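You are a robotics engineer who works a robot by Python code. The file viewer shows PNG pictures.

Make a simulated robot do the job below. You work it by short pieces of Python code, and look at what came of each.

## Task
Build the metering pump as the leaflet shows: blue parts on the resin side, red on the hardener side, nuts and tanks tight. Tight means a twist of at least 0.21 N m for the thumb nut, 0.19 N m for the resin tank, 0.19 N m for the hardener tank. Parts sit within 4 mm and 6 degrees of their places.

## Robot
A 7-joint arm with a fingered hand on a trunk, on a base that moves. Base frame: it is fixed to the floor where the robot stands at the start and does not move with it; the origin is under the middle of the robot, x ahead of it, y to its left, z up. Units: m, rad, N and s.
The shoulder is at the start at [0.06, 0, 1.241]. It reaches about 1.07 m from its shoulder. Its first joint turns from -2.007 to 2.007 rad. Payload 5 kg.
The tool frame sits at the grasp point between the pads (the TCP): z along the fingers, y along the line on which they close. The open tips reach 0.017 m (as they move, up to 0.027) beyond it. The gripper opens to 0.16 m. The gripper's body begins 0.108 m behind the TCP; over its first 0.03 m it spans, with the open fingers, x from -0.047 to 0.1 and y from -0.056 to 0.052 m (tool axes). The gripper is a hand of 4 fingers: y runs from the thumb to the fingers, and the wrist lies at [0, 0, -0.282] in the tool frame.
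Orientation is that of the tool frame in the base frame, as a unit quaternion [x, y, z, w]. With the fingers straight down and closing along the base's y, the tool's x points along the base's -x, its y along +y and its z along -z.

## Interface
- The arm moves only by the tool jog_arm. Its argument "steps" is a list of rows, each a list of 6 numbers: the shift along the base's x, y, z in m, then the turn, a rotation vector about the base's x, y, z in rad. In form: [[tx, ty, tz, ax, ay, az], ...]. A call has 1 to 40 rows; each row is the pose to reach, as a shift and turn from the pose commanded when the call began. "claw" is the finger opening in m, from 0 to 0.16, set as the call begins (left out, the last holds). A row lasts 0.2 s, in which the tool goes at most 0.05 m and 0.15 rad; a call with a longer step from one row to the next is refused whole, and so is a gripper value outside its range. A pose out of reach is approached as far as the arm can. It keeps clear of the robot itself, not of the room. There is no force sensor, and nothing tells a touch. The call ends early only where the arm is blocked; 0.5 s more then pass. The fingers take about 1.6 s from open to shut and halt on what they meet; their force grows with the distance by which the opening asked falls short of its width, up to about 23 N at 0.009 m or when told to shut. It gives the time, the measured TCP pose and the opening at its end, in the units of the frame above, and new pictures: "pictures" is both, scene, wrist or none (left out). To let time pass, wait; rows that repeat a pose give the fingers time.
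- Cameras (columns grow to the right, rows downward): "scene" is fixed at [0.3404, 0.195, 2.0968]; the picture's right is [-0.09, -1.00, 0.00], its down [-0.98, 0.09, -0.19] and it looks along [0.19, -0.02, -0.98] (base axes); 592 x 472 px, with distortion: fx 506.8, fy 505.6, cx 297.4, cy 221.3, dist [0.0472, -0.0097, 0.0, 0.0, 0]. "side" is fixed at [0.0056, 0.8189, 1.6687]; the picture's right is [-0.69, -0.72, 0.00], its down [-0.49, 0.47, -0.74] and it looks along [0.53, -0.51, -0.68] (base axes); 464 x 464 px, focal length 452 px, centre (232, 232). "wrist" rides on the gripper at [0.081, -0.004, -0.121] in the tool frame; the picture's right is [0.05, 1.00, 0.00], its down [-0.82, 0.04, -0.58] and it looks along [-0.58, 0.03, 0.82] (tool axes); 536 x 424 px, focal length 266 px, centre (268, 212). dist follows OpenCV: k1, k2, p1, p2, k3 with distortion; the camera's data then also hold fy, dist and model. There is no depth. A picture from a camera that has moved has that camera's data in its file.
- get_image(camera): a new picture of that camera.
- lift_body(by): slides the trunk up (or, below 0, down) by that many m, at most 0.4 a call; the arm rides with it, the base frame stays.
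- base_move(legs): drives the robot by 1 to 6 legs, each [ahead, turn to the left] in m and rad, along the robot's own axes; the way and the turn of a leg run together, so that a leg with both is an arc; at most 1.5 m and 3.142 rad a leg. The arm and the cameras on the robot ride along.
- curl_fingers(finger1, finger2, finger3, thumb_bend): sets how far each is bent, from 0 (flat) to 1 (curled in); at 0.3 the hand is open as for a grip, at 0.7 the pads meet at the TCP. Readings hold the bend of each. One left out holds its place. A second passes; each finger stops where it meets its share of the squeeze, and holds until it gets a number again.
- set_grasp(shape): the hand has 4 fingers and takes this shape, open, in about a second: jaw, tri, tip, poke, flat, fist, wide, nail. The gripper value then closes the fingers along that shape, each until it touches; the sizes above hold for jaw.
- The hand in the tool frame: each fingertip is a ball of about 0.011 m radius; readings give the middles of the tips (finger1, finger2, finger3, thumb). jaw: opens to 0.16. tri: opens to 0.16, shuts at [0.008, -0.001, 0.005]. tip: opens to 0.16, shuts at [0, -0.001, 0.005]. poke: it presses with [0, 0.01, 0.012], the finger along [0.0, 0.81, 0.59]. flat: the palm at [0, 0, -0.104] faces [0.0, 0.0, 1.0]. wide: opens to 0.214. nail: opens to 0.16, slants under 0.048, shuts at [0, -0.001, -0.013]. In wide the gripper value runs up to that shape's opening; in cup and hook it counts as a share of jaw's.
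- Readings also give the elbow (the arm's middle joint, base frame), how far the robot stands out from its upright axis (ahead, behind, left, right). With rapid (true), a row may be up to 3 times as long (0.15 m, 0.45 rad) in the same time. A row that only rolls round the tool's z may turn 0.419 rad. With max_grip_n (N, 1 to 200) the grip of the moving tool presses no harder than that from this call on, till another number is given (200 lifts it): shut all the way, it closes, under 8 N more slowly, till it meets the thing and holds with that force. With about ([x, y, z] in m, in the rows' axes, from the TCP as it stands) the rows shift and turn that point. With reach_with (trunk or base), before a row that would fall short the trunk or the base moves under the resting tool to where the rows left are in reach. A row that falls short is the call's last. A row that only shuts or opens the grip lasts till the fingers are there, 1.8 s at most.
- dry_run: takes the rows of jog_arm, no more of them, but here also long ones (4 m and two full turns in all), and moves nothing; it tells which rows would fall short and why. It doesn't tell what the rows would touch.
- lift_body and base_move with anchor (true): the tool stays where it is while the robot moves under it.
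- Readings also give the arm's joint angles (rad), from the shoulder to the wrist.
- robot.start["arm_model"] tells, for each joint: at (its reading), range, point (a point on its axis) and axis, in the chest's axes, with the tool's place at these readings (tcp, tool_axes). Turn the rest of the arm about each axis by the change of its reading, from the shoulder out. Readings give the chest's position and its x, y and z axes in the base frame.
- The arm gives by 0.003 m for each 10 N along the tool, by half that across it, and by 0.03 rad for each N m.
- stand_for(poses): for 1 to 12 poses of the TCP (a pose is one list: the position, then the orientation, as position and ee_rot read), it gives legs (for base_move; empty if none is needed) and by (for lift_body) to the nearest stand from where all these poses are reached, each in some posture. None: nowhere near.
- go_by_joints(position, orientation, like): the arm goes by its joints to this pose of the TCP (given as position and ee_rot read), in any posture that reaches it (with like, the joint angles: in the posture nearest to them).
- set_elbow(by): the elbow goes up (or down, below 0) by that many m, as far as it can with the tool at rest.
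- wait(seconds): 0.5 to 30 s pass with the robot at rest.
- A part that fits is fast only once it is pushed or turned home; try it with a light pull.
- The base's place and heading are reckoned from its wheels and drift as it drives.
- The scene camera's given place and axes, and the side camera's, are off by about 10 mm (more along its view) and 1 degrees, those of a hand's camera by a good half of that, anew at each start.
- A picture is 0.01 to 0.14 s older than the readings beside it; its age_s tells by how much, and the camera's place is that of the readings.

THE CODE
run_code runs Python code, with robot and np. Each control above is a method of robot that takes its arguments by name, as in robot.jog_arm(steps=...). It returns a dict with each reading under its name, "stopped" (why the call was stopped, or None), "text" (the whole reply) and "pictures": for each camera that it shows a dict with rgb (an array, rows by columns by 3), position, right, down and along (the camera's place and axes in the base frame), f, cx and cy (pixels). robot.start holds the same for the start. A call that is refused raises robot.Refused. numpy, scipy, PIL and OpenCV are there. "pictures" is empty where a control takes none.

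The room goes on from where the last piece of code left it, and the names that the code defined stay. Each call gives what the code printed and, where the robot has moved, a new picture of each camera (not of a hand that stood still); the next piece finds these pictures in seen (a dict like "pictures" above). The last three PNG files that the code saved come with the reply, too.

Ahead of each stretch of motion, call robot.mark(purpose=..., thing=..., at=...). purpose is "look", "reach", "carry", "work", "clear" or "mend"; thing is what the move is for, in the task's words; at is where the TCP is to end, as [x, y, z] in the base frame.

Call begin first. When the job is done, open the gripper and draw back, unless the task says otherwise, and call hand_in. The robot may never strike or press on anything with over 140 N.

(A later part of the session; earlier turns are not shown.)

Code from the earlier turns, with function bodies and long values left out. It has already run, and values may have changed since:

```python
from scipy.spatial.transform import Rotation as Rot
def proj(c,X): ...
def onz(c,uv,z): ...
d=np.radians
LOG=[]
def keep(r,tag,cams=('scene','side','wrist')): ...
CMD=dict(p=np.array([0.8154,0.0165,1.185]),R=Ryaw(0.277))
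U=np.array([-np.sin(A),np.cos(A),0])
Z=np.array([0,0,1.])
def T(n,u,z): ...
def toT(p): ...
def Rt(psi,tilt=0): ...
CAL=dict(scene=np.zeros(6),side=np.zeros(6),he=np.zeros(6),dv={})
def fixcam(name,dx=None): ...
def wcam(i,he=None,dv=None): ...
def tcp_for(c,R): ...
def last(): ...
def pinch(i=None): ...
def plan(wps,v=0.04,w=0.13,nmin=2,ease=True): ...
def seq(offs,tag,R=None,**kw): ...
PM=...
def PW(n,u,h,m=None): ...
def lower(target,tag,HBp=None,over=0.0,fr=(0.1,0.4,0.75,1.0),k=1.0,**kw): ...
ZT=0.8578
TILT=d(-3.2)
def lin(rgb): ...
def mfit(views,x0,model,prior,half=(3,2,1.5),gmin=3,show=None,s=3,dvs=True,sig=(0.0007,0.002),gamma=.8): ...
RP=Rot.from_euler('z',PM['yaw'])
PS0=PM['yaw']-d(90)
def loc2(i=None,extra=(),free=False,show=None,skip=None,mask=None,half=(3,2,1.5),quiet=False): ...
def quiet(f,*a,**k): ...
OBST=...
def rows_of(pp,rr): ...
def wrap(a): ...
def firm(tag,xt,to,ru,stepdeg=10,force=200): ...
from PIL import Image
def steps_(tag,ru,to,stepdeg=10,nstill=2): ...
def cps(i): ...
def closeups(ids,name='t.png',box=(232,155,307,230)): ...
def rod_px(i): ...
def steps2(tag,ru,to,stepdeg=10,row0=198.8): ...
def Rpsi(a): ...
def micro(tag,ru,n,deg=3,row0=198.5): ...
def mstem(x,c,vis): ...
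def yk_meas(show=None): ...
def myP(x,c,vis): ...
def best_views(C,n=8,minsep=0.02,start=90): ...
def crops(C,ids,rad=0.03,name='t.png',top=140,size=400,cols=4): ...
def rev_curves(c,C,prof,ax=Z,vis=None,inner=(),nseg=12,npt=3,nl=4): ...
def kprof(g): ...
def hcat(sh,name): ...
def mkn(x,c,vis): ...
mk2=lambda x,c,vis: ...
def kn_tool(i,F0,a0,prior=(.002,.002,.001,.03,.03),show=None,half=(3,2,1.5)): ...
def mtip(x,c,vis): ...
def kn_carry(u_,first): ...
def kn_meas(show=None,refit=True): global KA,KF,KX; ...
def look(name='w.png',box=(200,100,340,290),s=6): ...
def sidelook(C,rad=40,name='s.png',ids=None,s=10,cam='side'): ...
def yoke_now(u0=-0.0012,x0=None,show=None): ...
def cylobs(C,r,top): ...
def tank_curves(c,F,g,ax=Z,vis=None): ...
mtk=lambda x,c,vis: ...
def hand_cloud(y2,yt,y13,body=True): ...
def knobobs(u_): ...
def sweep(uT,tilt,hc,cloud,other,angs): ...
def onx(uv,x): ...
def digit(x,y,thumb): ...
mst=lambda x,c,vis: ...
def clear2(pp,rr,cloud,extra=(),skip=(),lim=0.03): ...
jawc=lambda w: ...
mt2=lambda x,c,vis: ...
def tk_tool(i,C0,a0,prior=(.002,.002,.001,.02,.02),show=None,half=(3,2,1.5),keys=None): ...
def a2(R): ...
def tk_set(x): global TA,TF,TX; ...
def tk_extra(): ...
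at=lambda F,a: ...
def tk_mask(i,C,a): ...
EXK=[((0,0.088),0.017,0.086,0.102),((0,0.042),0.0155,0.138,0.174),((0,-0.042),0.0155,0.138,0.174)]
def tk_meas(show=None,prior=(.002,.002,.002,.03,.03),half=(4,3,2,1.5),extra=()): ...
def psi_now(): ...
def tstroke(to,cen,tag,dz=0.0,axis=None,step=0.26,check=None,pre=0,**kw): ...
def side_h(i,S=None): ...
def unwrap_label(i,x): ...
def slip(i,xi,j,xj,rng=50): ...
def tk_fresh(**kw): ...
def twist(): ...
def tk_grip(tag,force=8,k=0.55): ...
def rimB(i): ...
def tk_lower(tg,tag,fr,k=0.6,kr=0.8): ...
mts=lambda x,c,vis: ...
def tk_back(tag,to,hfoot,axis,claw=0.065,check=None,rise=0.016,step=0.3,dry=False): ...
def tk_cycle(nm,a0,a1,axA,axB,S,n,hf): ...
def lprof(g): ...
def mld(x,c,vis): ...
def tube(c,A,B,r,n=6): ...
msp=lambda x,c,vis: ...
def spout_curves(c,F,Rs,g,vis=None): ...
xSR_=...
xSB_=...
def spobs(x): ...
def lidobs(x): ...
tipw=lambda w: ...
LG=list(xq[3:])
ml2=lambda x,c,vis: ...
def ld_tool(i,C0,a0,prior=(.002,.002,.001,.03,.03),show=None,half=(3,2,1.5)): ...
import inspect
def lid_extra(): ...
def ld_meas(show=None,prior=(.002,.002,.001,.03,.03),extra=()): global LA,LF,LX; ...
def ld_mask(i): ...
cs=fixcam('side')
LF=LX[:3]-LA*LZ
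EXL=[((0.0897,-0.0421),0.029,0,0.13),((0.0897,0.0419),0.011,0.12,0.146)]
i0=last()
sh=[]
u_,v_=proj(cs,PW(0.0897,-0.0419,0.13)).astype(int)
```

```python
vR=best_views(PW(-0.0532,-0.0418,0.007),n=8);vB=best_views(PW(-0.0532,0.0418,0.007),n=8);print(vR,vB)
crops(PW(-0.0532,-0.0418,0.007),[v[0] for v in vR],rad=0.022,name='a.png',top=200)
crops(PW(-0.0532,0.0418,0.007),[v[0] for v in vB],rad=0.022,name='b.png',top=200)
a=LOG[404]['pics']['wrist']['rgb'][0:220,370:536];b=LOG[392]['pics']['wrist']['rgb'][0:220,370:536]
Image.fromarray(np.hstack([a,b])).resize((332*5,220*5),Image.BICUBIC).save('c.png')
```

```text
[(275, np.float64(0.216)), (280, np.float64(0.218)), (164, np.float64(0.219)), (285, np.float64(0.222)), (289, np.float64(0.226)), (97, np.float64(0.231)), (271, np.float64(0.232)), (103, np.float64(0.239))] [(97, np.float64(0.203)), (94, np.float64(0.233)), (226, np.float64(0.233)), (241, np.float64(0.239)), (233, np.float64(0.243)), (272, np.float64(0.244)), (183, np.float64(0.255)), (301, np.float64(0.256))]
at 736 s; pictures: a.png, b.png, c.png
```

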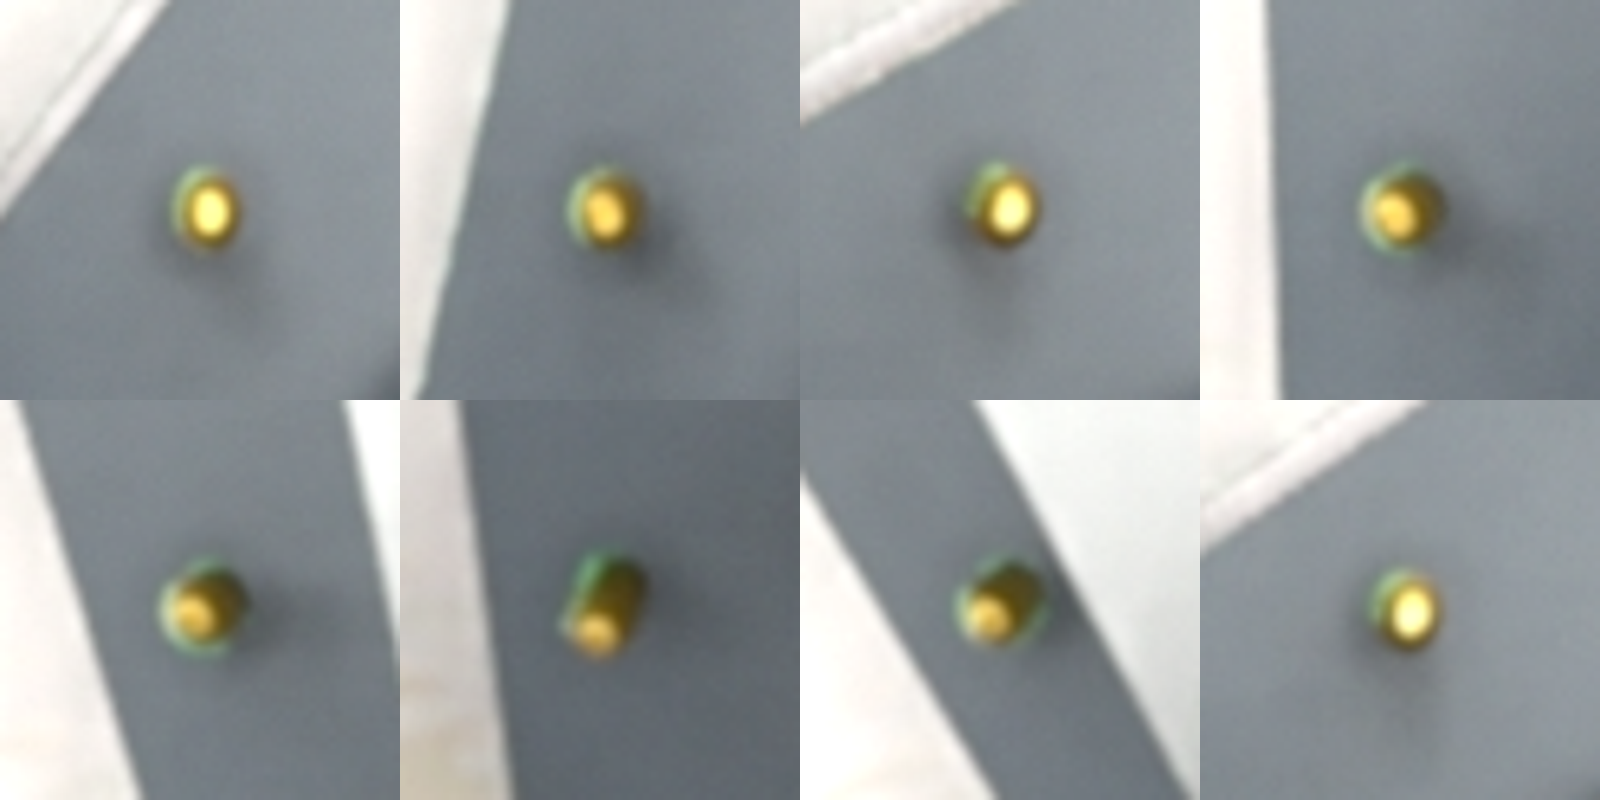

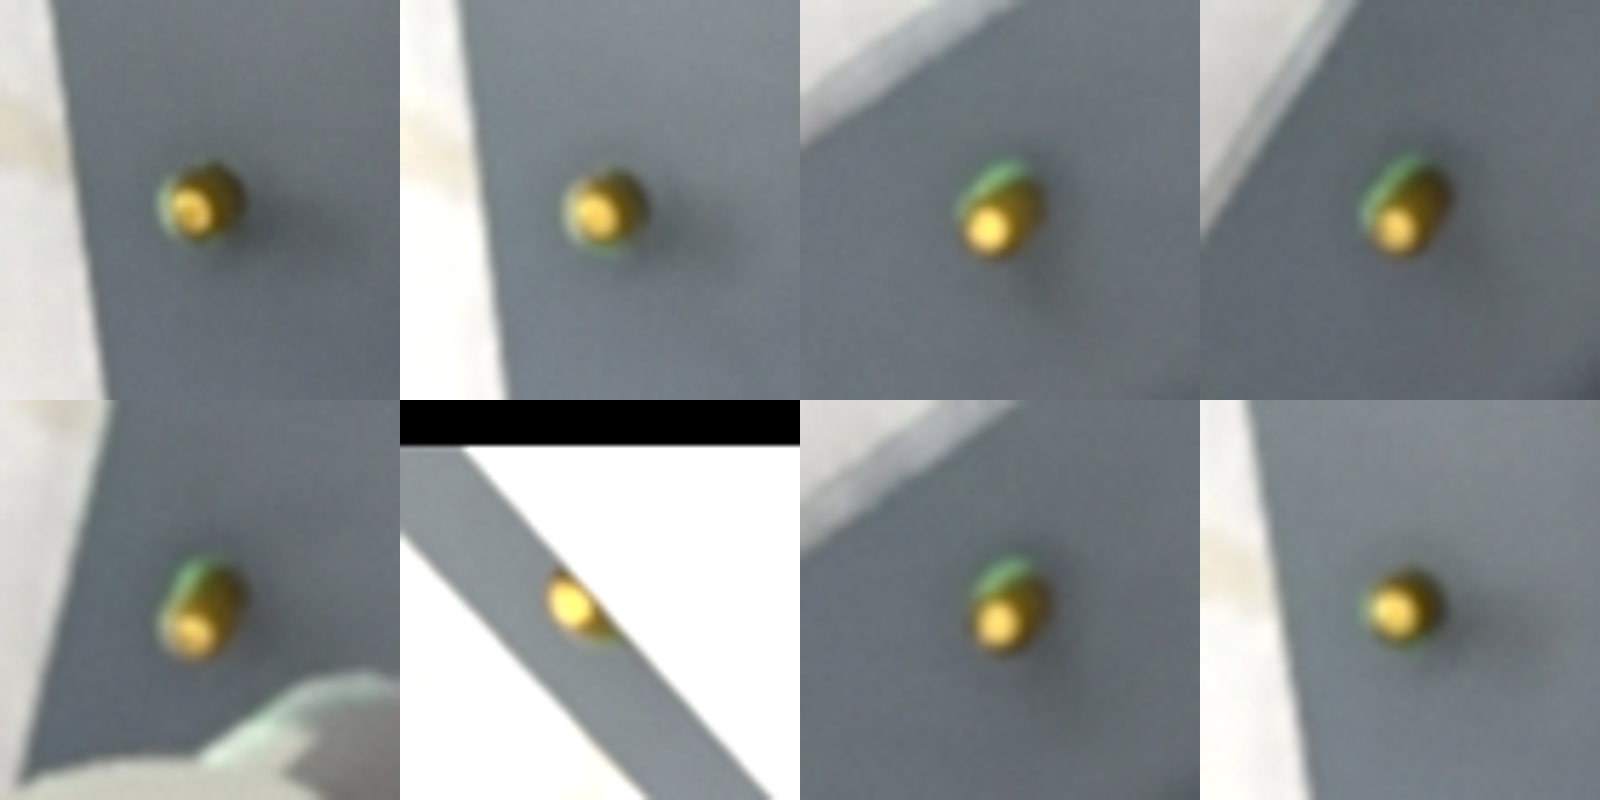

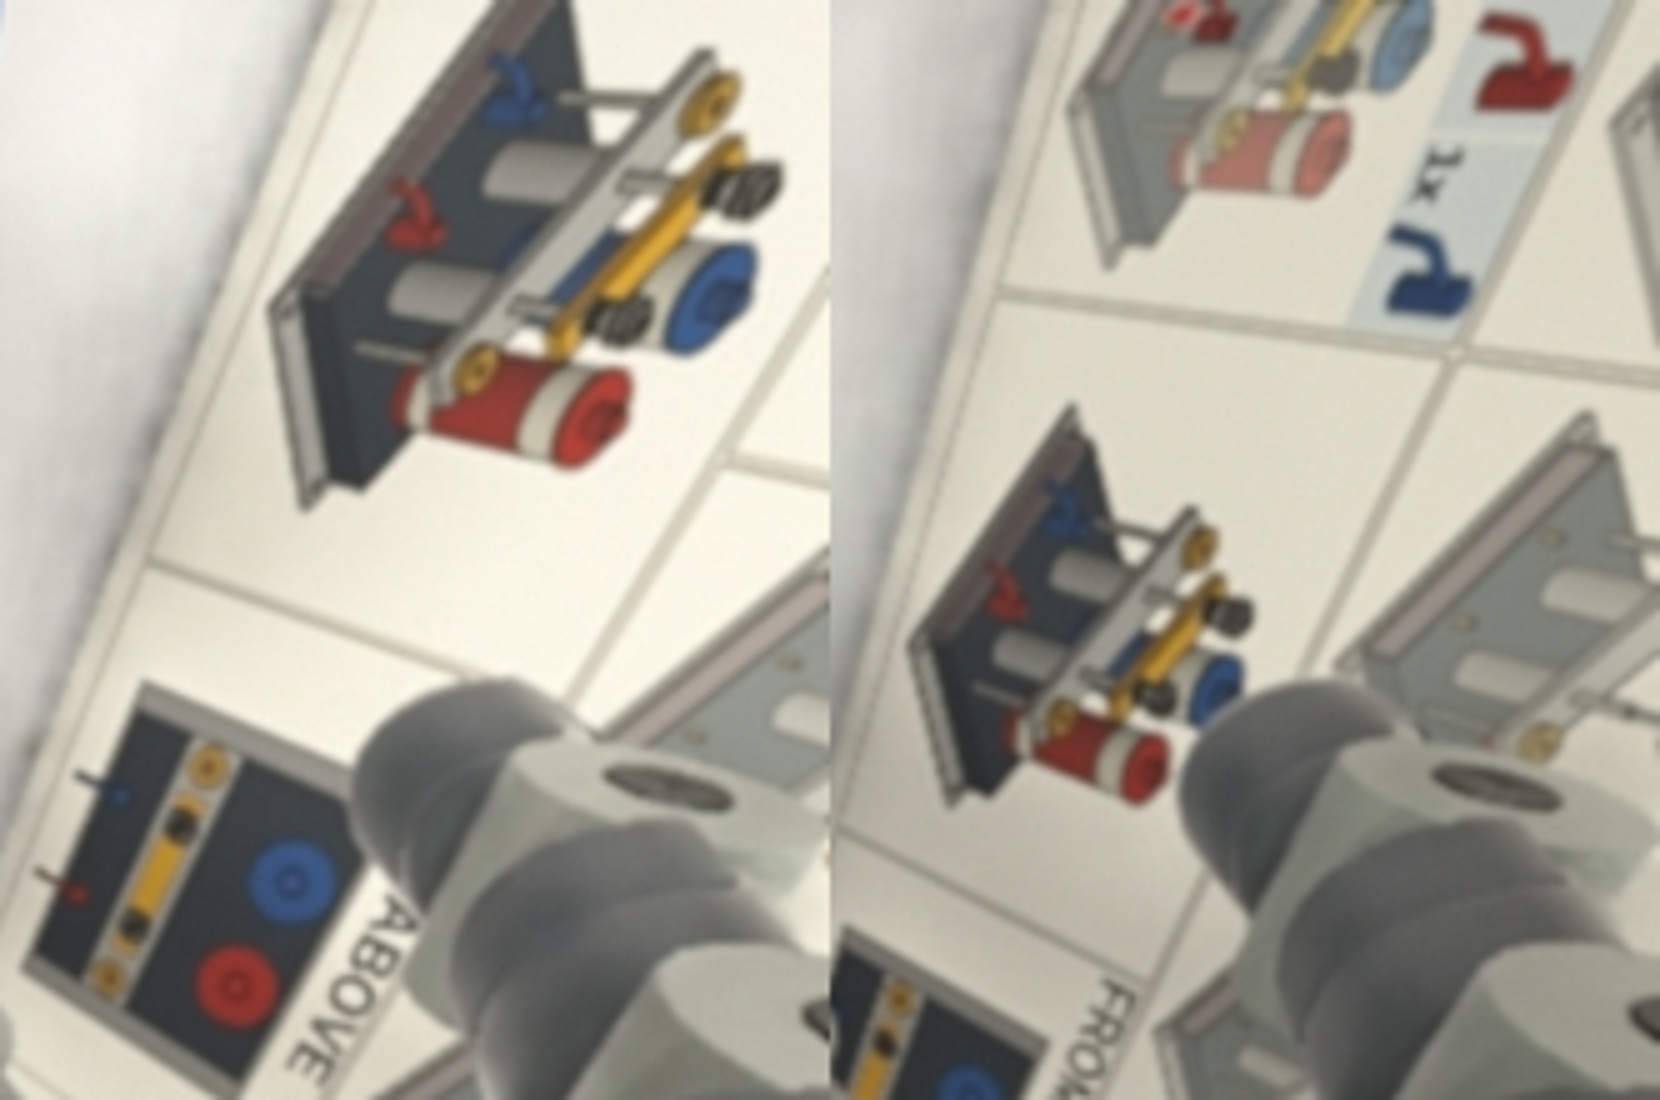

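```python
def boxP(c,h): return lambda Q:np.linalg.norm(np.maximum(np.abs((Q-PW(*c))@RP.as_matrix())-h,0),axis=1)
def cylP(n,u,r,top): return lambda Q:cylobs(PW(n,u,0),r,PW(0,0,top)[2])(Q)
OB_old=dict(OBST)
OBST['block']=boxP((0.0274,0,-0.02),np.array([0.0969,0.1047,0.02]))
OBST['bridge']=boxP((-0.001,0,0.0815),np.array([0.0195,0.106,0.005]))
for k,s in(('B',1),('R',-1)):
    OBST['bar'+k]=cylP(0,s*0.042,0.0168,0.08);OBST['rod'+k]=cylP(0,s*0.0882,0.004,0.1);OBST['nip'+k]=cylP(-0.0532,s*0.0418,0.0045,0.014)
    OBST['lid'+k+'t']=cylP(0.0897,s*0.042,0.029,0.130);OBST['lid'+k+'k']=cylP(0.0897,s*0.042,0.010,0.145)
OBST['table']=lambda Q:Q[:,2]-ZT
def Rs_(psi,t,roll=None): return Rt(psi,t)*Rot.from_euler('x',TILT if roll is None else roll)
for t in (20,-20):print(t,RP.inv().apply(Rs_(PS0+d(90),d(t)).as_matrix().T).round(2))
print([(j,LOG[j]['tag'],LOG[j]['r']['width'],LOG[j]['r']['fingertips'][0][1]) for j in range(90,len(LOG)) if LOG[j]['r'].get('shape')=='tip' and LOG[j]['r']['width']<0.03][:200:3])
```

```text
20 [[-0.94 -0.   -0.34]
 [-0.02  1.    0.05]
 [ 0.34  0.06 -0.94]]
-20 [[-0.94 -0.    0.34]
 [ 0.02  1.    0.05]
 [-0.34  0.06 -0.94]]
[(101, 'nut2 grip', 0.0242, 0.1119), (104, 'nut near', 0.0233, 0.0951), (107, 'nut on3', 0.023, 0.0951), (112, 'nutR 2 grip', 0.0246, 0.1133), (117, 'nutR 3 turn', 0.0238, 0.0944), (122, 'nutR 5 grip', 0.022, 0.1139), (126, 'nutR 6 turn', 0.0226, 0.1083), (130, 'nutR 7 tail', 0.0244, 0.1005), (134, 'nutR 8 tail', 0.0222, 0.0947), (138, 'nutR 9 tail', 0.0242, 0.0949), (142, 'nutR 10 tail', 0.0241, 0.0943), (146, 'nutR 11 tail', 0.0242, 0.0951), (150, 'nutR 12 tail', 0.0253, 0.1028), (154, 'nutR 13 tail', 0.0238, 0.0953), (158, 'nutR 14 tail', 0.0256, 0.0945), (162, 'nutR 15 tail', 0.0224, 0.1006), (166, 'nutR 16 tail', 0.0229, 0.0974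), (170, 'nutR 17 tail', 0.0228, 0.1003), (174, 'nutR un2', 0.0229, 0.1003), (181, 'nut1 grip', 0.0257, 0.1141), (184, 'nutB near', 0.0252, 0.0947), (187, 'nutB turn1', 0.0256, 0.0947), (193, 'nutB 3 grip', 0.0261, 0.1107), (197, 'nutB 4', 0.0247, 0.0994), (202, 'nutB 6 grip', 0.0259, 0.1082), (206, 'nutB 7', 0.0249, 0.108), (211, 'nutB 9 grip', 0.0252, 0.1126), (215, 'nutB 10', 0.0242, 0.1017), (219, 'nutB 11', 0.0244, 0.0993), (223, 'nutB 12', 0.0234, 0.0951), (227, 'nutB 13 step', 0.0245, 0.0944), (230, 'nutB 13 step', 0.0223, 0.0944), (234, 'nutB firm', 0.0242, 0.1257), (237, 'nutB tighten', 0.0223, 0.0936), (242, 'nutB firm', 0.0167, 0.1029), (245, 'nutB tighten', 0.0167, 0.1022), (248, 'nutB tighten', 0.0168, 0.1022), (253, 'nutB tighten', 0.0253, 0.1161), (256, 'nutB tighten', 0.025, 0.0949), (260, 'nutB firm', 0.0208, 0.1096), (263, 'nutB tighten', 0.0205, 0.1), (267, 'nutR tighten', 0.0257, 0.0946), (270, 'nutR tighten', 0.026, 0.0946), (273, 'nutR tighten', 0.023, 0.0946), (280, 'nutR tighten', 0.0207, 0.0945), (283, 'nutR tighten', 0.0207, 0.0945), (286, 'nutR tighten', 0.0208, 0.0945), (289, 'nutR tighten', 0.0208, 0.0945), (305, 'knob2 lift', 0.0244, 0.1025), (308, 'knob on', 0.0243, 0.1025), (311, 'knob pull', 0.025, 0.1045), (316, 'knob1 lift', 0.0256, 0.0972), (319, 'knob on', 0.0255, 0.095), (322, 'knob back down', 0.026, 0.095), (391, 'lidB lift', 0.0169, 0.0971), (394, 'lidB in', 0.0167, 0.0941), (397, 'lidB pull', 0.0161, 0.0941), (402, 'lidR over tank', 0.0165, 0.0935), (405, 'lidR press', 0.0173, 0.0935)]
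at 736 s; pictures: none, as the robot has not moved
```

```python
def spc(w,both=True):
    S,r=hand_cloud(0.0092+w/2,-0.0125-w/2,0.084)   # idle fingers as real digits
    S=list(S);r=list(r)
    for x in (0.03,-0.03):
        for v,rr_ in (((x,0.095,0.0055),0.0115),((x,0.107,-0.001),0.0115),((x,0.124,-0.014),0.0115),((x,0.103,-0.03),0.015),((x,0.092,-0.021),0.015),((x,0.078,-0.058),0.016)): S.append(np.array(v));r.append(rr_)
    # palm box
    for x in (-0.047,0,0.047):
        for y in np.linspace(-0.056,0.052,7):
            for z in (-0.108,-0.123,-0.138): S.append(np.array((x,y,z)));r.append(0)
    return np.array(S),np.array(r)
def clr(p,R,cloud,skip=(),lim=0.02):
    S,r=cloud;Q=p+R.apply(S);return {k:int(round(1000*v)) for k,v in ((k,(f(Q)-r).min()) for k,f in OBST.items() if k not in skip) if v<lim}
GZ=0.024
for s,nm in((-1,'R'),(1,'B')):
  for ps in (90,100,110,120):
    for t in (12,16,20,25):
        R=Rs_(PS0+d(ps),d(-t) if False else d(t));p=tcp_for(PW(-0.0532,s*0.0418,GZ),R)
        w=p+R.apply([0,0,-0.282])
        print(nm,ps,t,clr(p,R,spc(0.028),skip=('nip'+nm,)),'wrist',toT(w).round(3))
```

```text
R 90 12 {'block': 8, 'bridge': -2, 'pisB': 9, 'nutB': 4, 'yoke': 19, 'knR': 19, 'barB': -3, 'rodB': 15, 'nipB': 15} wrist [0.557 0.081 1.203]
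R 90 16 {'block': 7, 'bridge': 1, 'pisB': 10, 'nutB': 6, 'barB': -2, 'rodB': 17, 'nipB': 14} wrist [0.537 0.081 1.198]
R 90 20 {'block': 7, 'bridge': 4, 'pisB': 10, 'nutB': 9, 'barB': -2, 'rodB': 20, 'nipB': 14} wrist [0.518 0.08  1.192]
R 90 25 {'block': 5, 'bridge': 7, 'pisB': 11, 'nutB': 12, 'barB': -1, 'nipB': 12} wrist [0.495 0.08  1.182]
R 100 12 {'block': 8, 'bridge': 14, 'nutR': 20, 'yoke': 16, 'knR': 17, 'barB': 13, 'nipB': 9} wrist [0.56  0.071 1.203]
R 100 16 {'block': 7, 'bridge': 17, 'barB': 13, 'nipB': 10} wrist [0.541 0.067 1.198]
R 100 20 {'block': 7, 'bridge': 19, 'barB': 14, 'nipB': 12} wrist [0.522 0.064 1.192]
R 100 25 {'block': 7, 'barB': 15, 'nipB': 13} wrist [0.499 0.059 1.182]
R 110 12 {'block': 8, 'bridge': 7, 'nutR': 11, 'yoke': 13, 'knR': 15, 'nipB': 7} wrist [0.566 0.061 1.203]
R 110 16 {'block': 7, 'bridge': 9, 'nutR': 13, 'nipB': 8} wrist [0.548 0.054 1.198]
R 110 20 {'block': 7, 'bridge': 11, 'nutR': 14, 'nipB': 10} wrist [0.53  0.048 1.192]
R 110 25 {'block': 7, 'bridge': 14, 'nutR': 16, 'nipB': 12} wrist [0.508 0.04  1.182]
R 120 12 {'block': 8, 'bridge': -4, 'pisR': 19, 'nutR': 0, 'yoke': 8, 'knR': 12, 'nipB': 12, 'barR': 17, 'rodR': 11} wrist [0.573 0.053 1.203]
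R 120 16 {'block': 7, 'bridge': -1, 'nutR': 3, 'yoke': 14, 'nipB': 14, 'barR': 17, 'rodR': 14} wrist [0.556 0.043 1.198]
R 120 20 {'block': 7, 'bridge': 2, 'nutR': 6, 'nipB': 16, 'barR': 17, 'rodR': 17} wrist [0.54  0.033 1.192]
R 120 25 {'block': 7, 'bridge': 6, 'nutR': 9, 'nipB': 19, 'barR': 16} wrist [0.519 0.022 1.182]
B 90 12 {'block': 8, 'bridge': 2, 'nutB': 11, 'yoke': 19, 'knB': 19} wrist [0.556 0.164 1.203]
B 90 16 {'block': 7, 'bridge': 7, 'nutB': 16} wrist [0.536 0.164 1.198]
B 90 20 {'block': 7, 'bridge': 10, 'nutB': 17} wrist [0.517 0.164 1.192]
B 90 25 {'block': 7, 'bridge': 11, 'nutB': 20} wrist [0.494 0.164 1.182]
B 100 12 {'block': 8, 'bridge': 14, 'yoke': 10, 'knB': 17, 'knR': 20, 'barR': 18} wrist [0.56  0.154 1.203]
B 100 16 {'block': 7, 'bridge': 17, 'yoke': 18} wrist [0.54  0.151 1.198]
B 100 20 {'block': 7} wrist [0.522 0.147 1.192]
B 100 25 {'block': 7} wrist [0.499 0.143 1.182]
B 110 12 {'block': 8, 'bridge': 1, 'pisR': 19, 'yoke': 5, 'knB': 16, 'knR': 20, 'barR': 7} wrist [0.565 0.145 1.203]
B 110 16 {'block': 7, 'bridge': 5, 'yoke': 9, 'barR': 10} wrist [0.547 0.138 1.198]
B 110 20 {'block': 7, 'bridge': 8, 'yoke': 16, 'barR': 13} wrist [0.529 0.131 1.192]
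B 110 25 {'block': 7, 'bridge': 12, 'barR': 16} wrist [0.507 0.123 1.182]
B 120 12 {'block': 8, 'bridge': -4, 'pisR': 15, 'pisB': 19, 'yoke': 5, 'knB': 13, 'barB': 17, 'barR': 3} wrist [0.572 0.137 1.203]
B 120 16 {'block': 7, 'bridge': -1, 'pisR': 15, 'yoke': 7, 'barB': 17, 'barR': 3} wrist [0.555 0.127 1.198]
B 120 20 {'block': 7, 'bridge': 0, 'pisR': 16, 'yoke': 9, 'barB': 17, 'barR': 4} wrist [0.539 0.117 1.192]
B 120 25 {'block': 7, 'bridge': 0, 'pisR': 18, 'yoke': 16, 'barB': 16, 'barR': 6} wrist [0.519 0.105 1.182]
at 736 s; pictures: none, as the robot has not moved
```

```python
TS=d(22);PSP=PS0+d(100);GZ=0.024
def pick_pose(x,dz=0):
    R=Rs_(PSP+(x[2]+0.288-(PM['yaw']+np.pi)),TS);return tcp_for(T(x[0],x[1],ZT+GZ+dz),R),R
def put_pose(s,dz=0):
    R=Rs_(PSP,TS);return tcp_for(PW(-0.0532,s*0.0418,GZ+dz),R),R
for x,nm in((xSR_,'spoR'),(xSB_,'spoB')):
    p,R=pick_pose(x);print(nm,clr(p,R,spc(0.03),skip=(nm,),lim=0.04),toT(p+R.apply([0,0,-0.282])).round(3))
hd=np.array([np.cos(0.2776),np.sin(0.2776),0])
for sft in (0.12,0.14,0.16,0.18):
    for wl in ([pick_pose(xSR_,0.1),pick_pose(xSR_),pick_pose(xSR_,0.1),put_pose(-1,0.06),put_pose(-1,-0.008)],[pick_pose(xSB_,0.1),pick_pose(xSB_),pick_pose(xSB_,0.1),put_pose(1,0.06),put_pose(1,-0.008)]):
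        pp=np.array([CMD['p']+Z*0.05]+[w[0] for w in wl])+hd*sft;rr=Rot.concatenate([CMD['R']]+[w[1] for w in wl])
        print(sft,robot.dry_run(steps=rows_of(pp,rr))['text'][:300].replace('\n',' | '))
P4=[pick_pose(xSR_),put_pose(-1),put_pose(-1,0.06),pick_pose(xSB_),put_pose(1),put_pose(1,0.06)]
print(robot.stand_for(poses=[[float(v) for v in np.r_[p,R.as_quat()]] for p,R in P4])['text'])
print(LOG[-1]['r'])
```

```text
spoR {'table': 2} [ 0.667 -0.307  1.15 ]
spoB {'gloves': -12, 'table': 2} [ 0.796 -0.481  1.15 ]
0.12 every row is in reach | fingertips at the last pose, as now bent (base frame): [[0.609, 0.371, 0.909], [0.671, 0.316, 0.914], [0.659, 0.397, 0.93], [0.689, 0.282, 0.914]]
0.12 every row is in reach | fingertips at the last pose, as now bent (base frame): [[0.585, 0.451, 0.909], [0.647, 0.396, 0.914], [0.634, 0.477, 0.93], [0.664, 0.362, 0.914]]
0.14 every row is in reach | fingertips at the last pose, as now bent (base frame): [[0.629, 0.376, 0.909], [0.69, 0.322, 0.914], [0.678, 0.403, 0.93], [0.708, 0.288, 0.914]]
0.14 every row is in reach | fingertips at the last pose, as now bent (base frame): [[0.604, 0.456, 0.909], [0.666, 0.402, 0.914], [0.653, 0.483, 0.93], [0.683, 0.368, 0.914]]
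0.16 every row is in reach | fingertips at the last pose, as now bent (base frame): [[0.648, 0.382, 0.909], [0.71, 0.327, 0.914], [0.697, 0.408, 0.93], [0.727, 0.293, 0.914]]
0.16 every row is in reach | fingertips at the last pose, as now bent (base frame): [[0.623, 0.462, 0.909], [0.685, 0.407, 0.914], [0.673, 0.488, 0.93], [0.703, 0.373, 0.914]]
0.18 every row is in reach | fingertips at the last pose, as now bent (base frame): [[0.667, 0.387, 0.909], [0.729, 0.333, 0.914], [0.716, 0.414, 0.93], [0.746, 0.299, 0.914]]
0.18 would fall short: row 3 (row 3: the arm is stretched; short by 0.013 m and 0.0 rad; another posture of the arm reaches the last pose; with reach_with the robot looks for a place from which the rows are in reach) | fingertips at the last pose, as now bent (base frame): [[0.643, 0.467, 0.909], [0.704, 0
legs: [[0.0, -1.571], [0.15, 0.0], [0.0, 1.571]]
by: 0.0
{'stopped': None, 'text': "clock: 735.6\nposition: [0.7008, 0.3095, 1.0503]\nee_rot: [0.56, 0.829, 0.005, -0.004]\nwidth: 0.0157\nshape: tip\nbend: [0.28, 0.67, 0.27, 0.66]\nfingertips: [[0.0301, 0.0935, 0.0046], [-0.0002, 0.0167, 0.0058], [-0.0296, 0.095, 0.0047], [-0.0003, -0.0213, 0.0038]]\njoint angles: [-0.787, 0.354, -0.539, 2.094, 0.054, 0.876, -0.271]\nelbow: [0.4257, 0.189, 1.5916]\njoints allow a turn about the tool's z of: [5.061, -3.491]\ntrunk travel left (down, up): [-0.85, 0.14]\nrobot x, y, heading: [0.2708, 0.0389, 0.275]\nstands out: [0.6, 0.302, 0.345, 0.345]\nchest position: [0.2703, 0.0383, 1.2411]\nchest axes: [[0.9617, 0.2741, -0.0001], [-0.2741, 0.9617, -0.0002], [0.0, 0.0002, 1.0]]", 'clock': 735.6, 'position': [0.7008, 0.3095, 1.0503], 'ee_rot': [0.56, 0.829, 0.005, -0.004], 'width': 0.0157, 'shape': 'tip', 'bend': [0.28, 0.67, 0.27, 0.66], 'fingertips': [[0.0301, 0.0935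, 0.0046], [-0.0002, 0.0167, 0.0058], [-0.0296, 0.095, 0.0047], [-0.0003, -0.0213, 0.0038]], 'joint angles': [-0.787, 0.354, -0.539, 2.094, 0.054, 0.876, -0.271], 'elbow': [0.4257, 0.189, 1.5916], "joints allow a turn about the tool's z of": [5.061, -3.491], 'trunk travel left (down, up)': [-0.85, 0.14], 'robot x, y, heading': [0.2708, 0.0389, 0.275], 'stands out': [0.6, 0.302, 0.345, 0.345], 'chest position': [0.2703, 0.0383, 1.2411], 'chest axes': [[0.9617, 0.2741, -0.0001], [-0.2741, 0.9617, -0.0002], [0.0, 0.0002, 1.0]]}
at 736 s; pictures: scene, wrist, side
```

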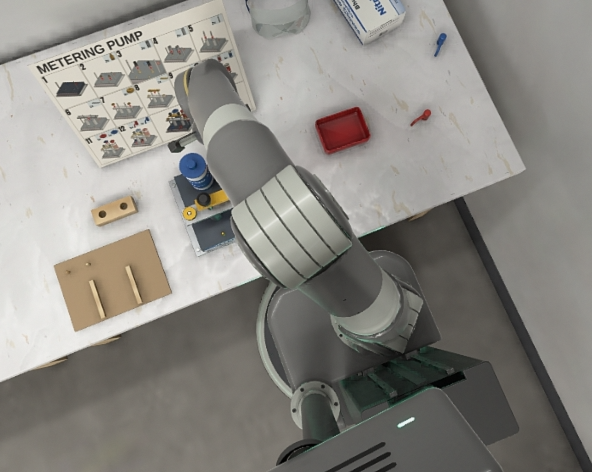

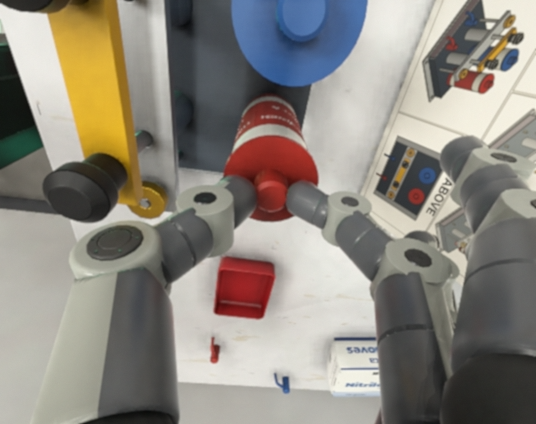

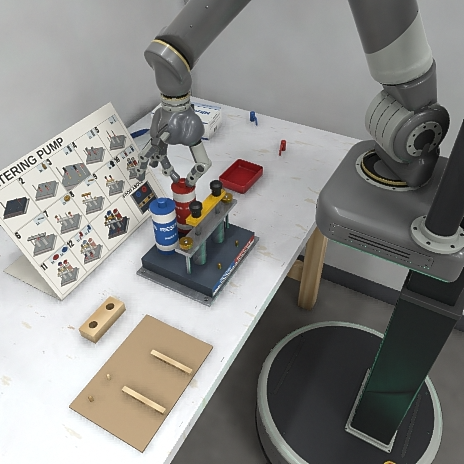

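```python
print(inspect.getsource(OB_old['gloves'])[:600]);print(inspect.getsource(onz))
Image.fromarray(LOG[399]['pics']['wrist']['rgb'][240:424,140:420]).resize((280*5,184*5),Image.BICUBIC).save('a.png')
Image.fromarray(LOG[406]['pics']['scene']['rgb'][0:140,310:470]).resize((160*7,140*7),Image.BICUBIC).save('b.png')
```

```text
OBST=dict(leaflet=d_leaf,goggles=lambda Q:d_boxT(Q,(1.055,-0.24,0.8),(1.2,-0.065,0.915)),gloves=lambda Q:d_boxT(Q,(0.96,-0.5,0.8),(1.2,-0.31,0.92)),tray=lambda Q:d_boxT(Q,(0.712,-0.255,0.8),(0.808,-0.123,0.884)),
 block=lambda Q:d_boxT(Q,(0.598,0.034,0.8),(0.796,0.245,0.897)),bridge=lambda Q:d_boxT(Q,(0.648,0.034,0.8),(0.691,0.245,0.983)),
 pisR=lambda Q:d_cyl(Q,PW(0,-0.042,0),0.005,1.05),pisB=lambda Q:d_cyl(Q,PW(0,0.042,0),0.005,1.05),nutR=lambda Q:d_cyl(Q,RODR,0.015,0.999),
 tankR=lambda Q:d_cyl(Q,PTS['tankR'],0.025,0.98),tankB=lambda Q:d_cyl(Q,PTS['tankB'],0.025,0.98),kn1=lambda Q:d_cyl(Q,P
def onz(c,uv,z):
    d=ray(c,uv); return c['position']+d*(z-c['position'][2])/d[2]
at 736 s; pictures: a.png, b.png
```

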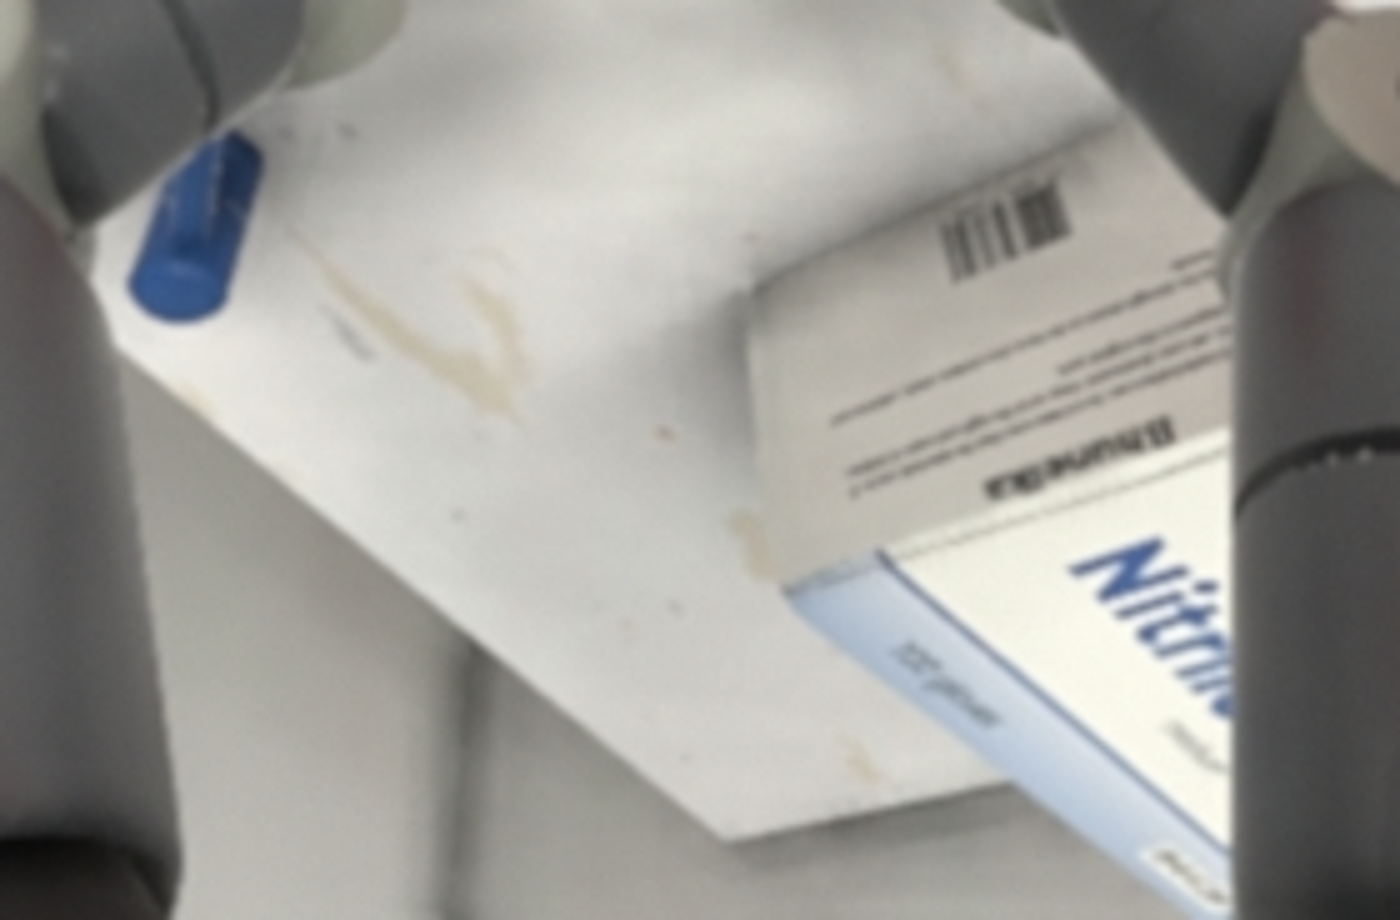

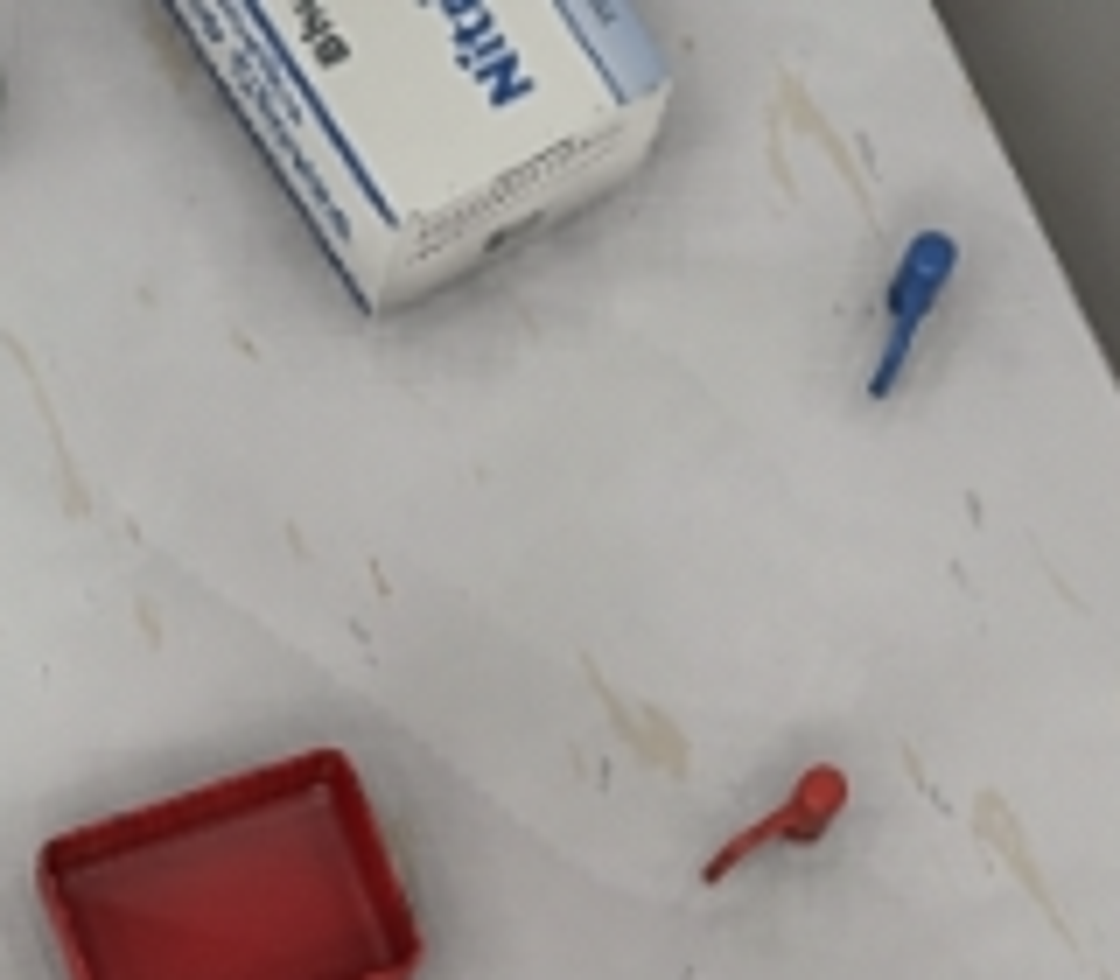

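```python
c=wcam(399);f5=lambda a,b:np.array([140+a/5-0.4,240+b/5-0.4])
A1=toT(onz(c,f5(750,285),ZT));A2=toT(onz(c,f5(1120,118),ZT));print('wrist',A1,A2)
for z in (0.915,0.92,0.925,0.93): print(z,toT(onz(c,f5(783,597),z)),toT(onz(c,f5(1230,430),z)),toT(onz(c,f5(1170,915),z)))
sc=fixcam('scene');f7=lambda a,b:np.array([310+a/7-0.43,b/7-0.43])
B1=toT(onz(sc,f7(372,314),ZT));B2=toT(onz(sc,f7(648,165),ZT));B3=toT(onz(sc,f7(165,0),ZT));print('scene',B1,B2,B3,'spout top',toT(onz(sc,f7(933,254),ZT+0.0315)))
```

```text
wrist [ 0.9802 -0.4468  0.8578] [ 0.9667 -0.3621  0.8578]
0.915 [ 0.9962 -0.4525  0.915 ] [ 0.9804 -0.3654  0.915 ] [ 1.2036 -0.4284  0.915 ]
0.92 [ 0.9863 -0.4489  0.92  ] [ 0.9711 -0.3654  0.92  ] [ 1.1853 -0.4258  0.92  ]
0.925 [ 0.9765 -0.4453  0.925 ] [ 0.9619 -0.3653  0.925 ] [ 1.167  -0.4232  0.925 ]
0.93 [ 0.9666 -0.4418  0.93  ] [ 0.9526 -0.3653  0.93  ] [ 1.1487 -0.4206  0.93  ]
scene [ 0.9653 -0.3341  0.8578] [ 0.983  -0.4549  0.8578] [ 1.1137 -0.31    0.8578] spout top [ 0.8962 -0.5242  0.8893]
at 736 s; pictures: none, as the robot has not moved
```

```python
Rgb_=Rot.from_euler('z',0.288+d(8.7));Cg=T(0.9795,-0.449,ZT)
OBST['gloves']=lambda Q:np.linalg.norm(np.maximum(np.abs((Q-Cg)@Rgb_.as_matrix()-[0.12,0.059,0.033])-[0.12,0.059,0.033],0),axis=1)
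def spo_obst(F,Rs):
    pts=[F+Rs.apply(v) for v in np.vstack([np.linspace([0.008,0,0.0247],[0.0355,0,0.0246],8),np.linspace([0.0355,0,0.0246],[0.0425,0,0.003],7)])]
    cy=cylobs(F,0.0086,F[2]+0.0315);return lambda Q:np.minimum(cy(Q),np.min([np.linalg.norm(Q-q,axis=1) for q in pts],axis=0)-0.0035)
spoR_on=spo_obst(PW(-0.0532,-0.0418,0),RP*Rot.from_euler('z',np.pi))
for ps in (100,105,110,115,120):
  for t in (18,22,28):
    TS=d(t);PSP=PS0+d(ps)
    p,R=pick_pose(xSB_);a=clr(p,R,spc(0.028),skip=('spoB',),lim=0.03)
    p,R=put_pose(1);S,r=spc(0.026);print(ps,t,'pick',a,'put',clr(p,R,spc(0.026),skip=('nipB',)),'spoR',int(1000*(spoR_on(p+R.apply(S))-r).min()))
TS=d(22);PSP=PS0+d(100)
```

```text
100 18 pick {'gloves': -12, 'table': 4} put {'block': 7, 'bridge': 19} spoR 23
100 22 pick {'gloves': -11, 'table': 2} put {'block': 7} spoR 22
100 28 pick {'gloves': -8, 'table': -1} put {'block': 8} spoR 21
105 18 pick {'gloves': -5, 'table': 4} put {'block': 7, 'bridge': 12, 'yoke': 17, 'barR': 17} spoR 23
105 22 pick {'gloves': -3, 'table': 2} put {'block': 7, 'bridge': 16} spoR 22
105 28 pick {'gloves': 0, 'table': -1} put {'block': 8} spoR 20
110 18 pick {'gloves': 3, 'table': 4} put {'block': 7, 'bridge': 6, 'yoke': 13, 'barR': 12} spoR 22
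110 22 pick {'gloves': 5, 'table': 2} put {'block': 7, 'bridge': 9, 'yoke': 20, 'barR': 14} spoR 22
110 28 pick {'gloves': 8, 'table': -1} put {'block': 8, 'bridge': 14, 'barR': 18} spoR 19
115 18 pick {'gloves': 11, 'table': 4} put {'block': 7, 'bridge': 0, 'pisR': 19, 'yoke': 9, 'barB': 19, 'barR': 7} spoR 23
115 22 pick {'gloves': 14, 'table': 2} put {'block': 7, 'bridge': 4, 'yoke': 15, 'barB': 19, 'barR': 9} spoR 22
115 28 pick {'gloves': 17, 'table': -1} put {'block': 8, 'bridge': 8, 'barB': 18, 'barR': 13} spoR 19
120 18 pick {'gloves': 21, 'table': 4} put {'block': 7, 'bridge': 0, 'pisR': 16, 'yoke': 7, 'barB': 17, 'barR': 4} spoR 24
120 22 pick {'gloves': 23, 'table': 2} put {'block': 7, 'bridge': 0, 'pisR': 17, 'yoke': 11, 'barB': 17, 'barR': 6} spoR 22
120 28 pick {'gloves': 26, 'table': -1} put {'block': 8, 'bridge': 3, 'barB': 16, 'barR': 8} spoR 19
at 736 s; pictures: none, as the robot has not moved
```

```python
robot.mark(purpose='clear',thing='red lid',at=[float(v) for v in CMD['p']+Z*0.05])
seq([[0,0,0],Z*0.001,Z*0.008,Z*0.025,Z*0.042,Z*0.05],'lidR release',claw=0.030)
iA=last();sh=[]
EXL=[((0.0897,-0.0421),0.030,0,0.131),((0.0897,0.0419),0.030,0,0.131),((0.0897,0.0419),0.011,0.12,0.146),((0.0897,-0.0419),0.011,0.12,0.146)]
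loc2(iA,extra=EXK+EXL,show=sh);hcat(sh,'t.png')
```

```text
# 407 lidR release pos [0.7023 0.3102 1.1014] w 0.0286 stopped None
   dev mm [ 1.2  1.2 -1.6] rot [ 0.0056 -0.0003 -0.0022] q [-0.819, 0.264, -0.565, 2.053, -0.068, 1.012, -0.239] t 738.0
loc2 407 dv [-0.5  0.3  0.5  0.6 -0.2 -1.4] bridge [-1.   0.1 86.5 -2.3] n 16 36
at 738 s; pictures: scene, wrist, side, t.png
```

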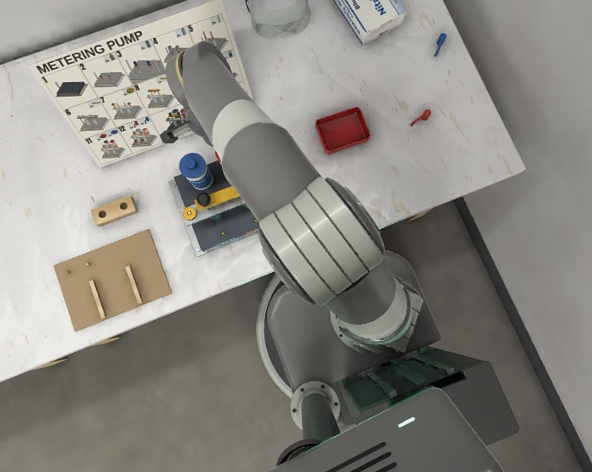

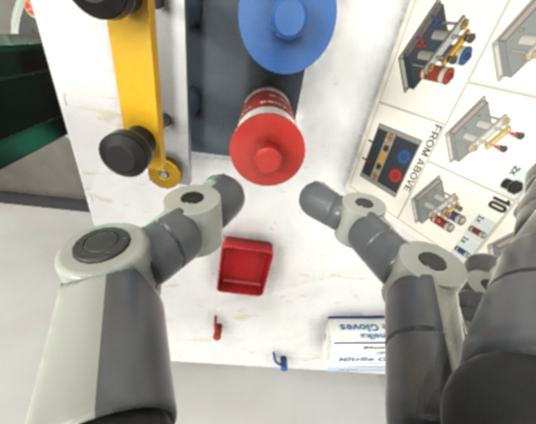

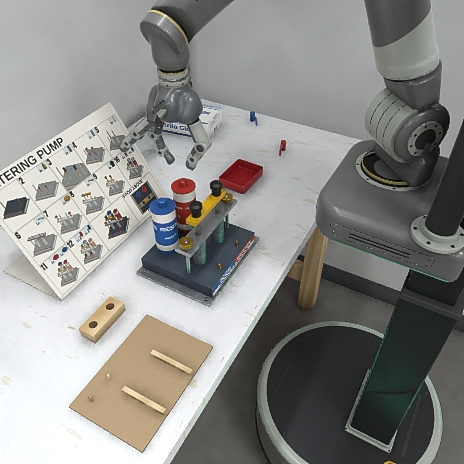

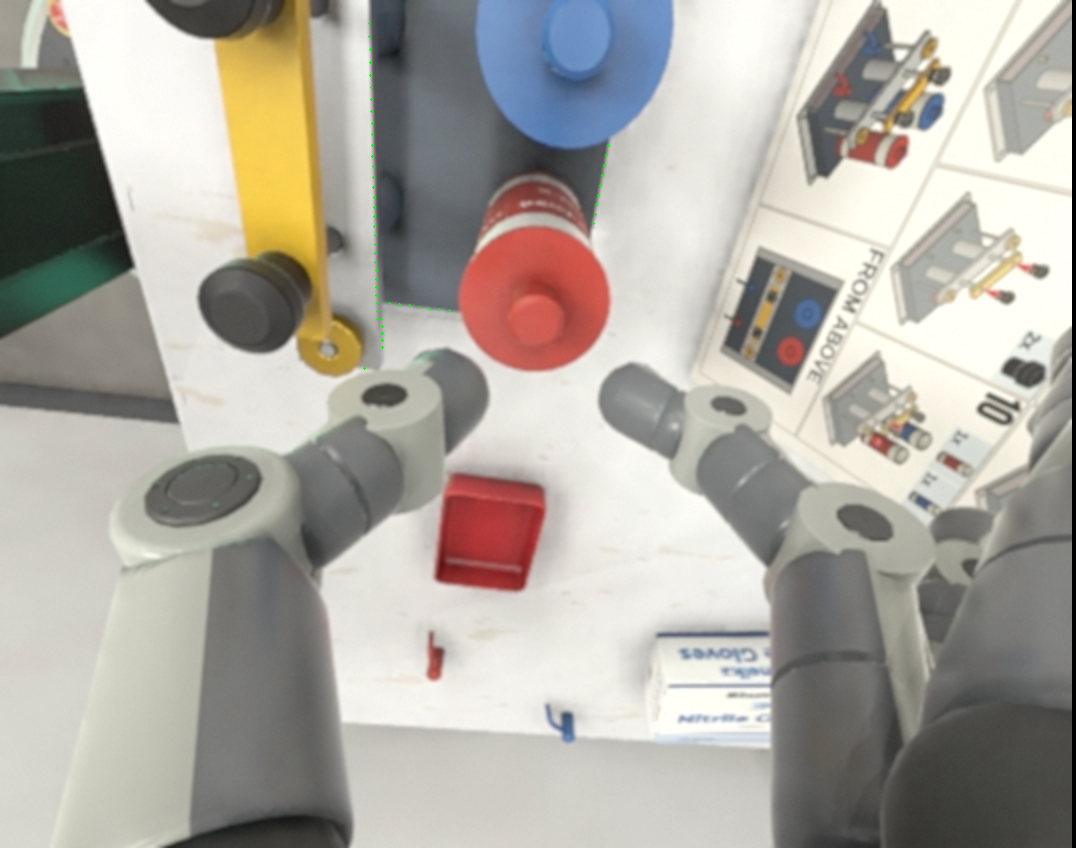

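```python
robot.mark(purpose='reach',thing='red spout',at=[float(v) for v in pick_pose(xSR_)[0]])
r=robot.base_move(legs=[[-0.14,0.0]],anchor=True)
e=keep(r,'base back');print(r['text'])
e['cp']=CMD['p'].copy();e['cR']=CMD['R']
```

```text
# 408 base back pos [0.704  0.3099 1.1016] w 0.0286 stopped None
clock: 741.4
position: [0.704, 0.3099, 1.1016]
ee_rot: [0.56, 0.828, 0.006, -0.004]
width: 0.0286
shape: tip
bend: [0.01, 0.63, 0.02, 0.63]
fingertips: [[0.03, 0.1245, -0.0152], [-0.0001, 0.0247, 0.0074], [-0.0301, 0.1244, -0.0153], [-0.0004, -0.0278, 0.0037]]
joint angles: [-0.618, 0.585, -0.525, 1.592, 0.002, 1.232, -0.452]
elbow: [0.3593, 0.1959, 1.5459]
trunk travel left (down, up): [-0.851, 0.139]
robot x, y, heading: [0.1369, -0.0008, 0.274]
stands out: [0.773, 0.302, 0.345, 0.345]
chest position: [0.1366, 0.0001, 1.242]
chest axes: [[0.9622, 0.2725, -0.0005], [-0.2725, 0.9622, 0.0], [0.0005, 0.0001, 1.0]]
at 741 s; pictures: scene, wrist, side
```

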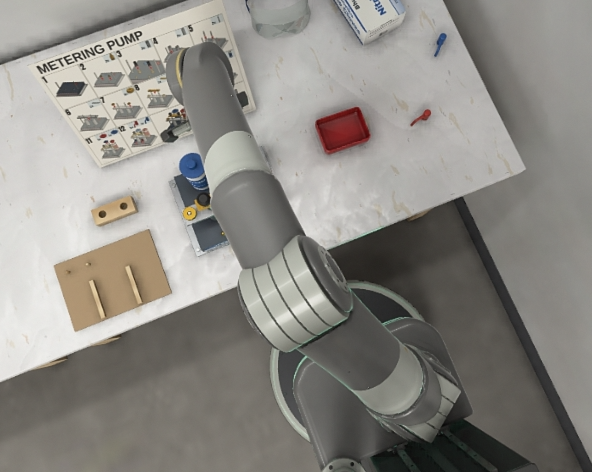

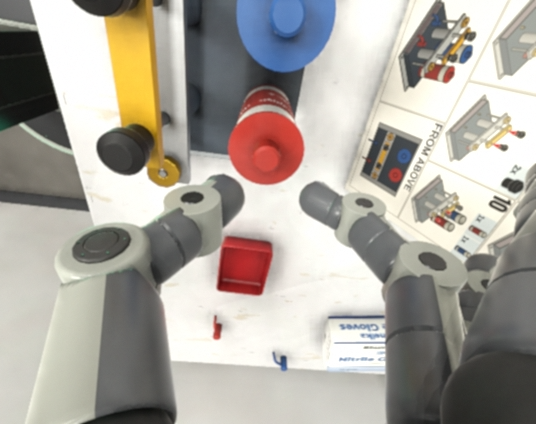

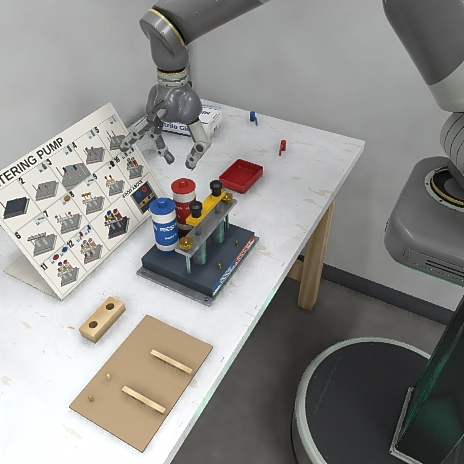

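```python
iB=last();loc2(iB,extra=EXK+EXL)
# lids as landmarks
for j in (iA,iB):
    for s in (1,-1):
        m=lambda x,c,vis:rev_curves(c,PW(x[0],x[1],x[2]),lprof(LG),Z,vis,inner=(5,),nseg=16)
        c_=CAL['dv'].pop(j)
        print(j,s,(1000*quiet(mfit,[(j,'wrist')],[0.0897,s*0.042,0.1185],m,(.003,.003,.002),half=(4,3,2,1.5),gmin=2,dvs=False)).round(1));CAL['dv'][j]=c_
TS=d(22);PSP=PS0+d(102);GZ=0.025
pk,Rk=pick_pose(xSR_);phv=pk+Z*0.032
p0=CMD['p'].copy()
pp,rr=plan([(p0-U*0.09+Z*0.002,Rs_(PS0+d(10),d(4))),(T(0.735,-0.25,1.04),Rs_(PS0+d(20),d(17))),(phv+Z*0.03+U*0.008,Rk),(phv,Rk)],v=0.04)
print(len(pp),robot.dry_run(steps=rows_of(pp,rr))['text'][:100]);clear2(pp,rr,spc(0.03))
```

```text
loc2 408 dv [-0.5  0.   0.4  0.3  0.2 -0.9] bridge [-1.1  0.1 86.5 -2.8] n 16 36
407 1 [ 89.4  41.2 118.9]
407 -1 [ 89.4 -42.7 118.4]
408 1 [ 89.6  41.6 118.7]
408 -1 [ 89.4 -42.4 118.2]
16 every row is in reach
fingertips at the last pose, as now bent (base frame): [[0.879, -0.072, 0.929]
  clearance spoR 19 mm at row 15/16 [0.0, -0.028, 0.006]
at 741 s; pictures: scene, wrist, side
```

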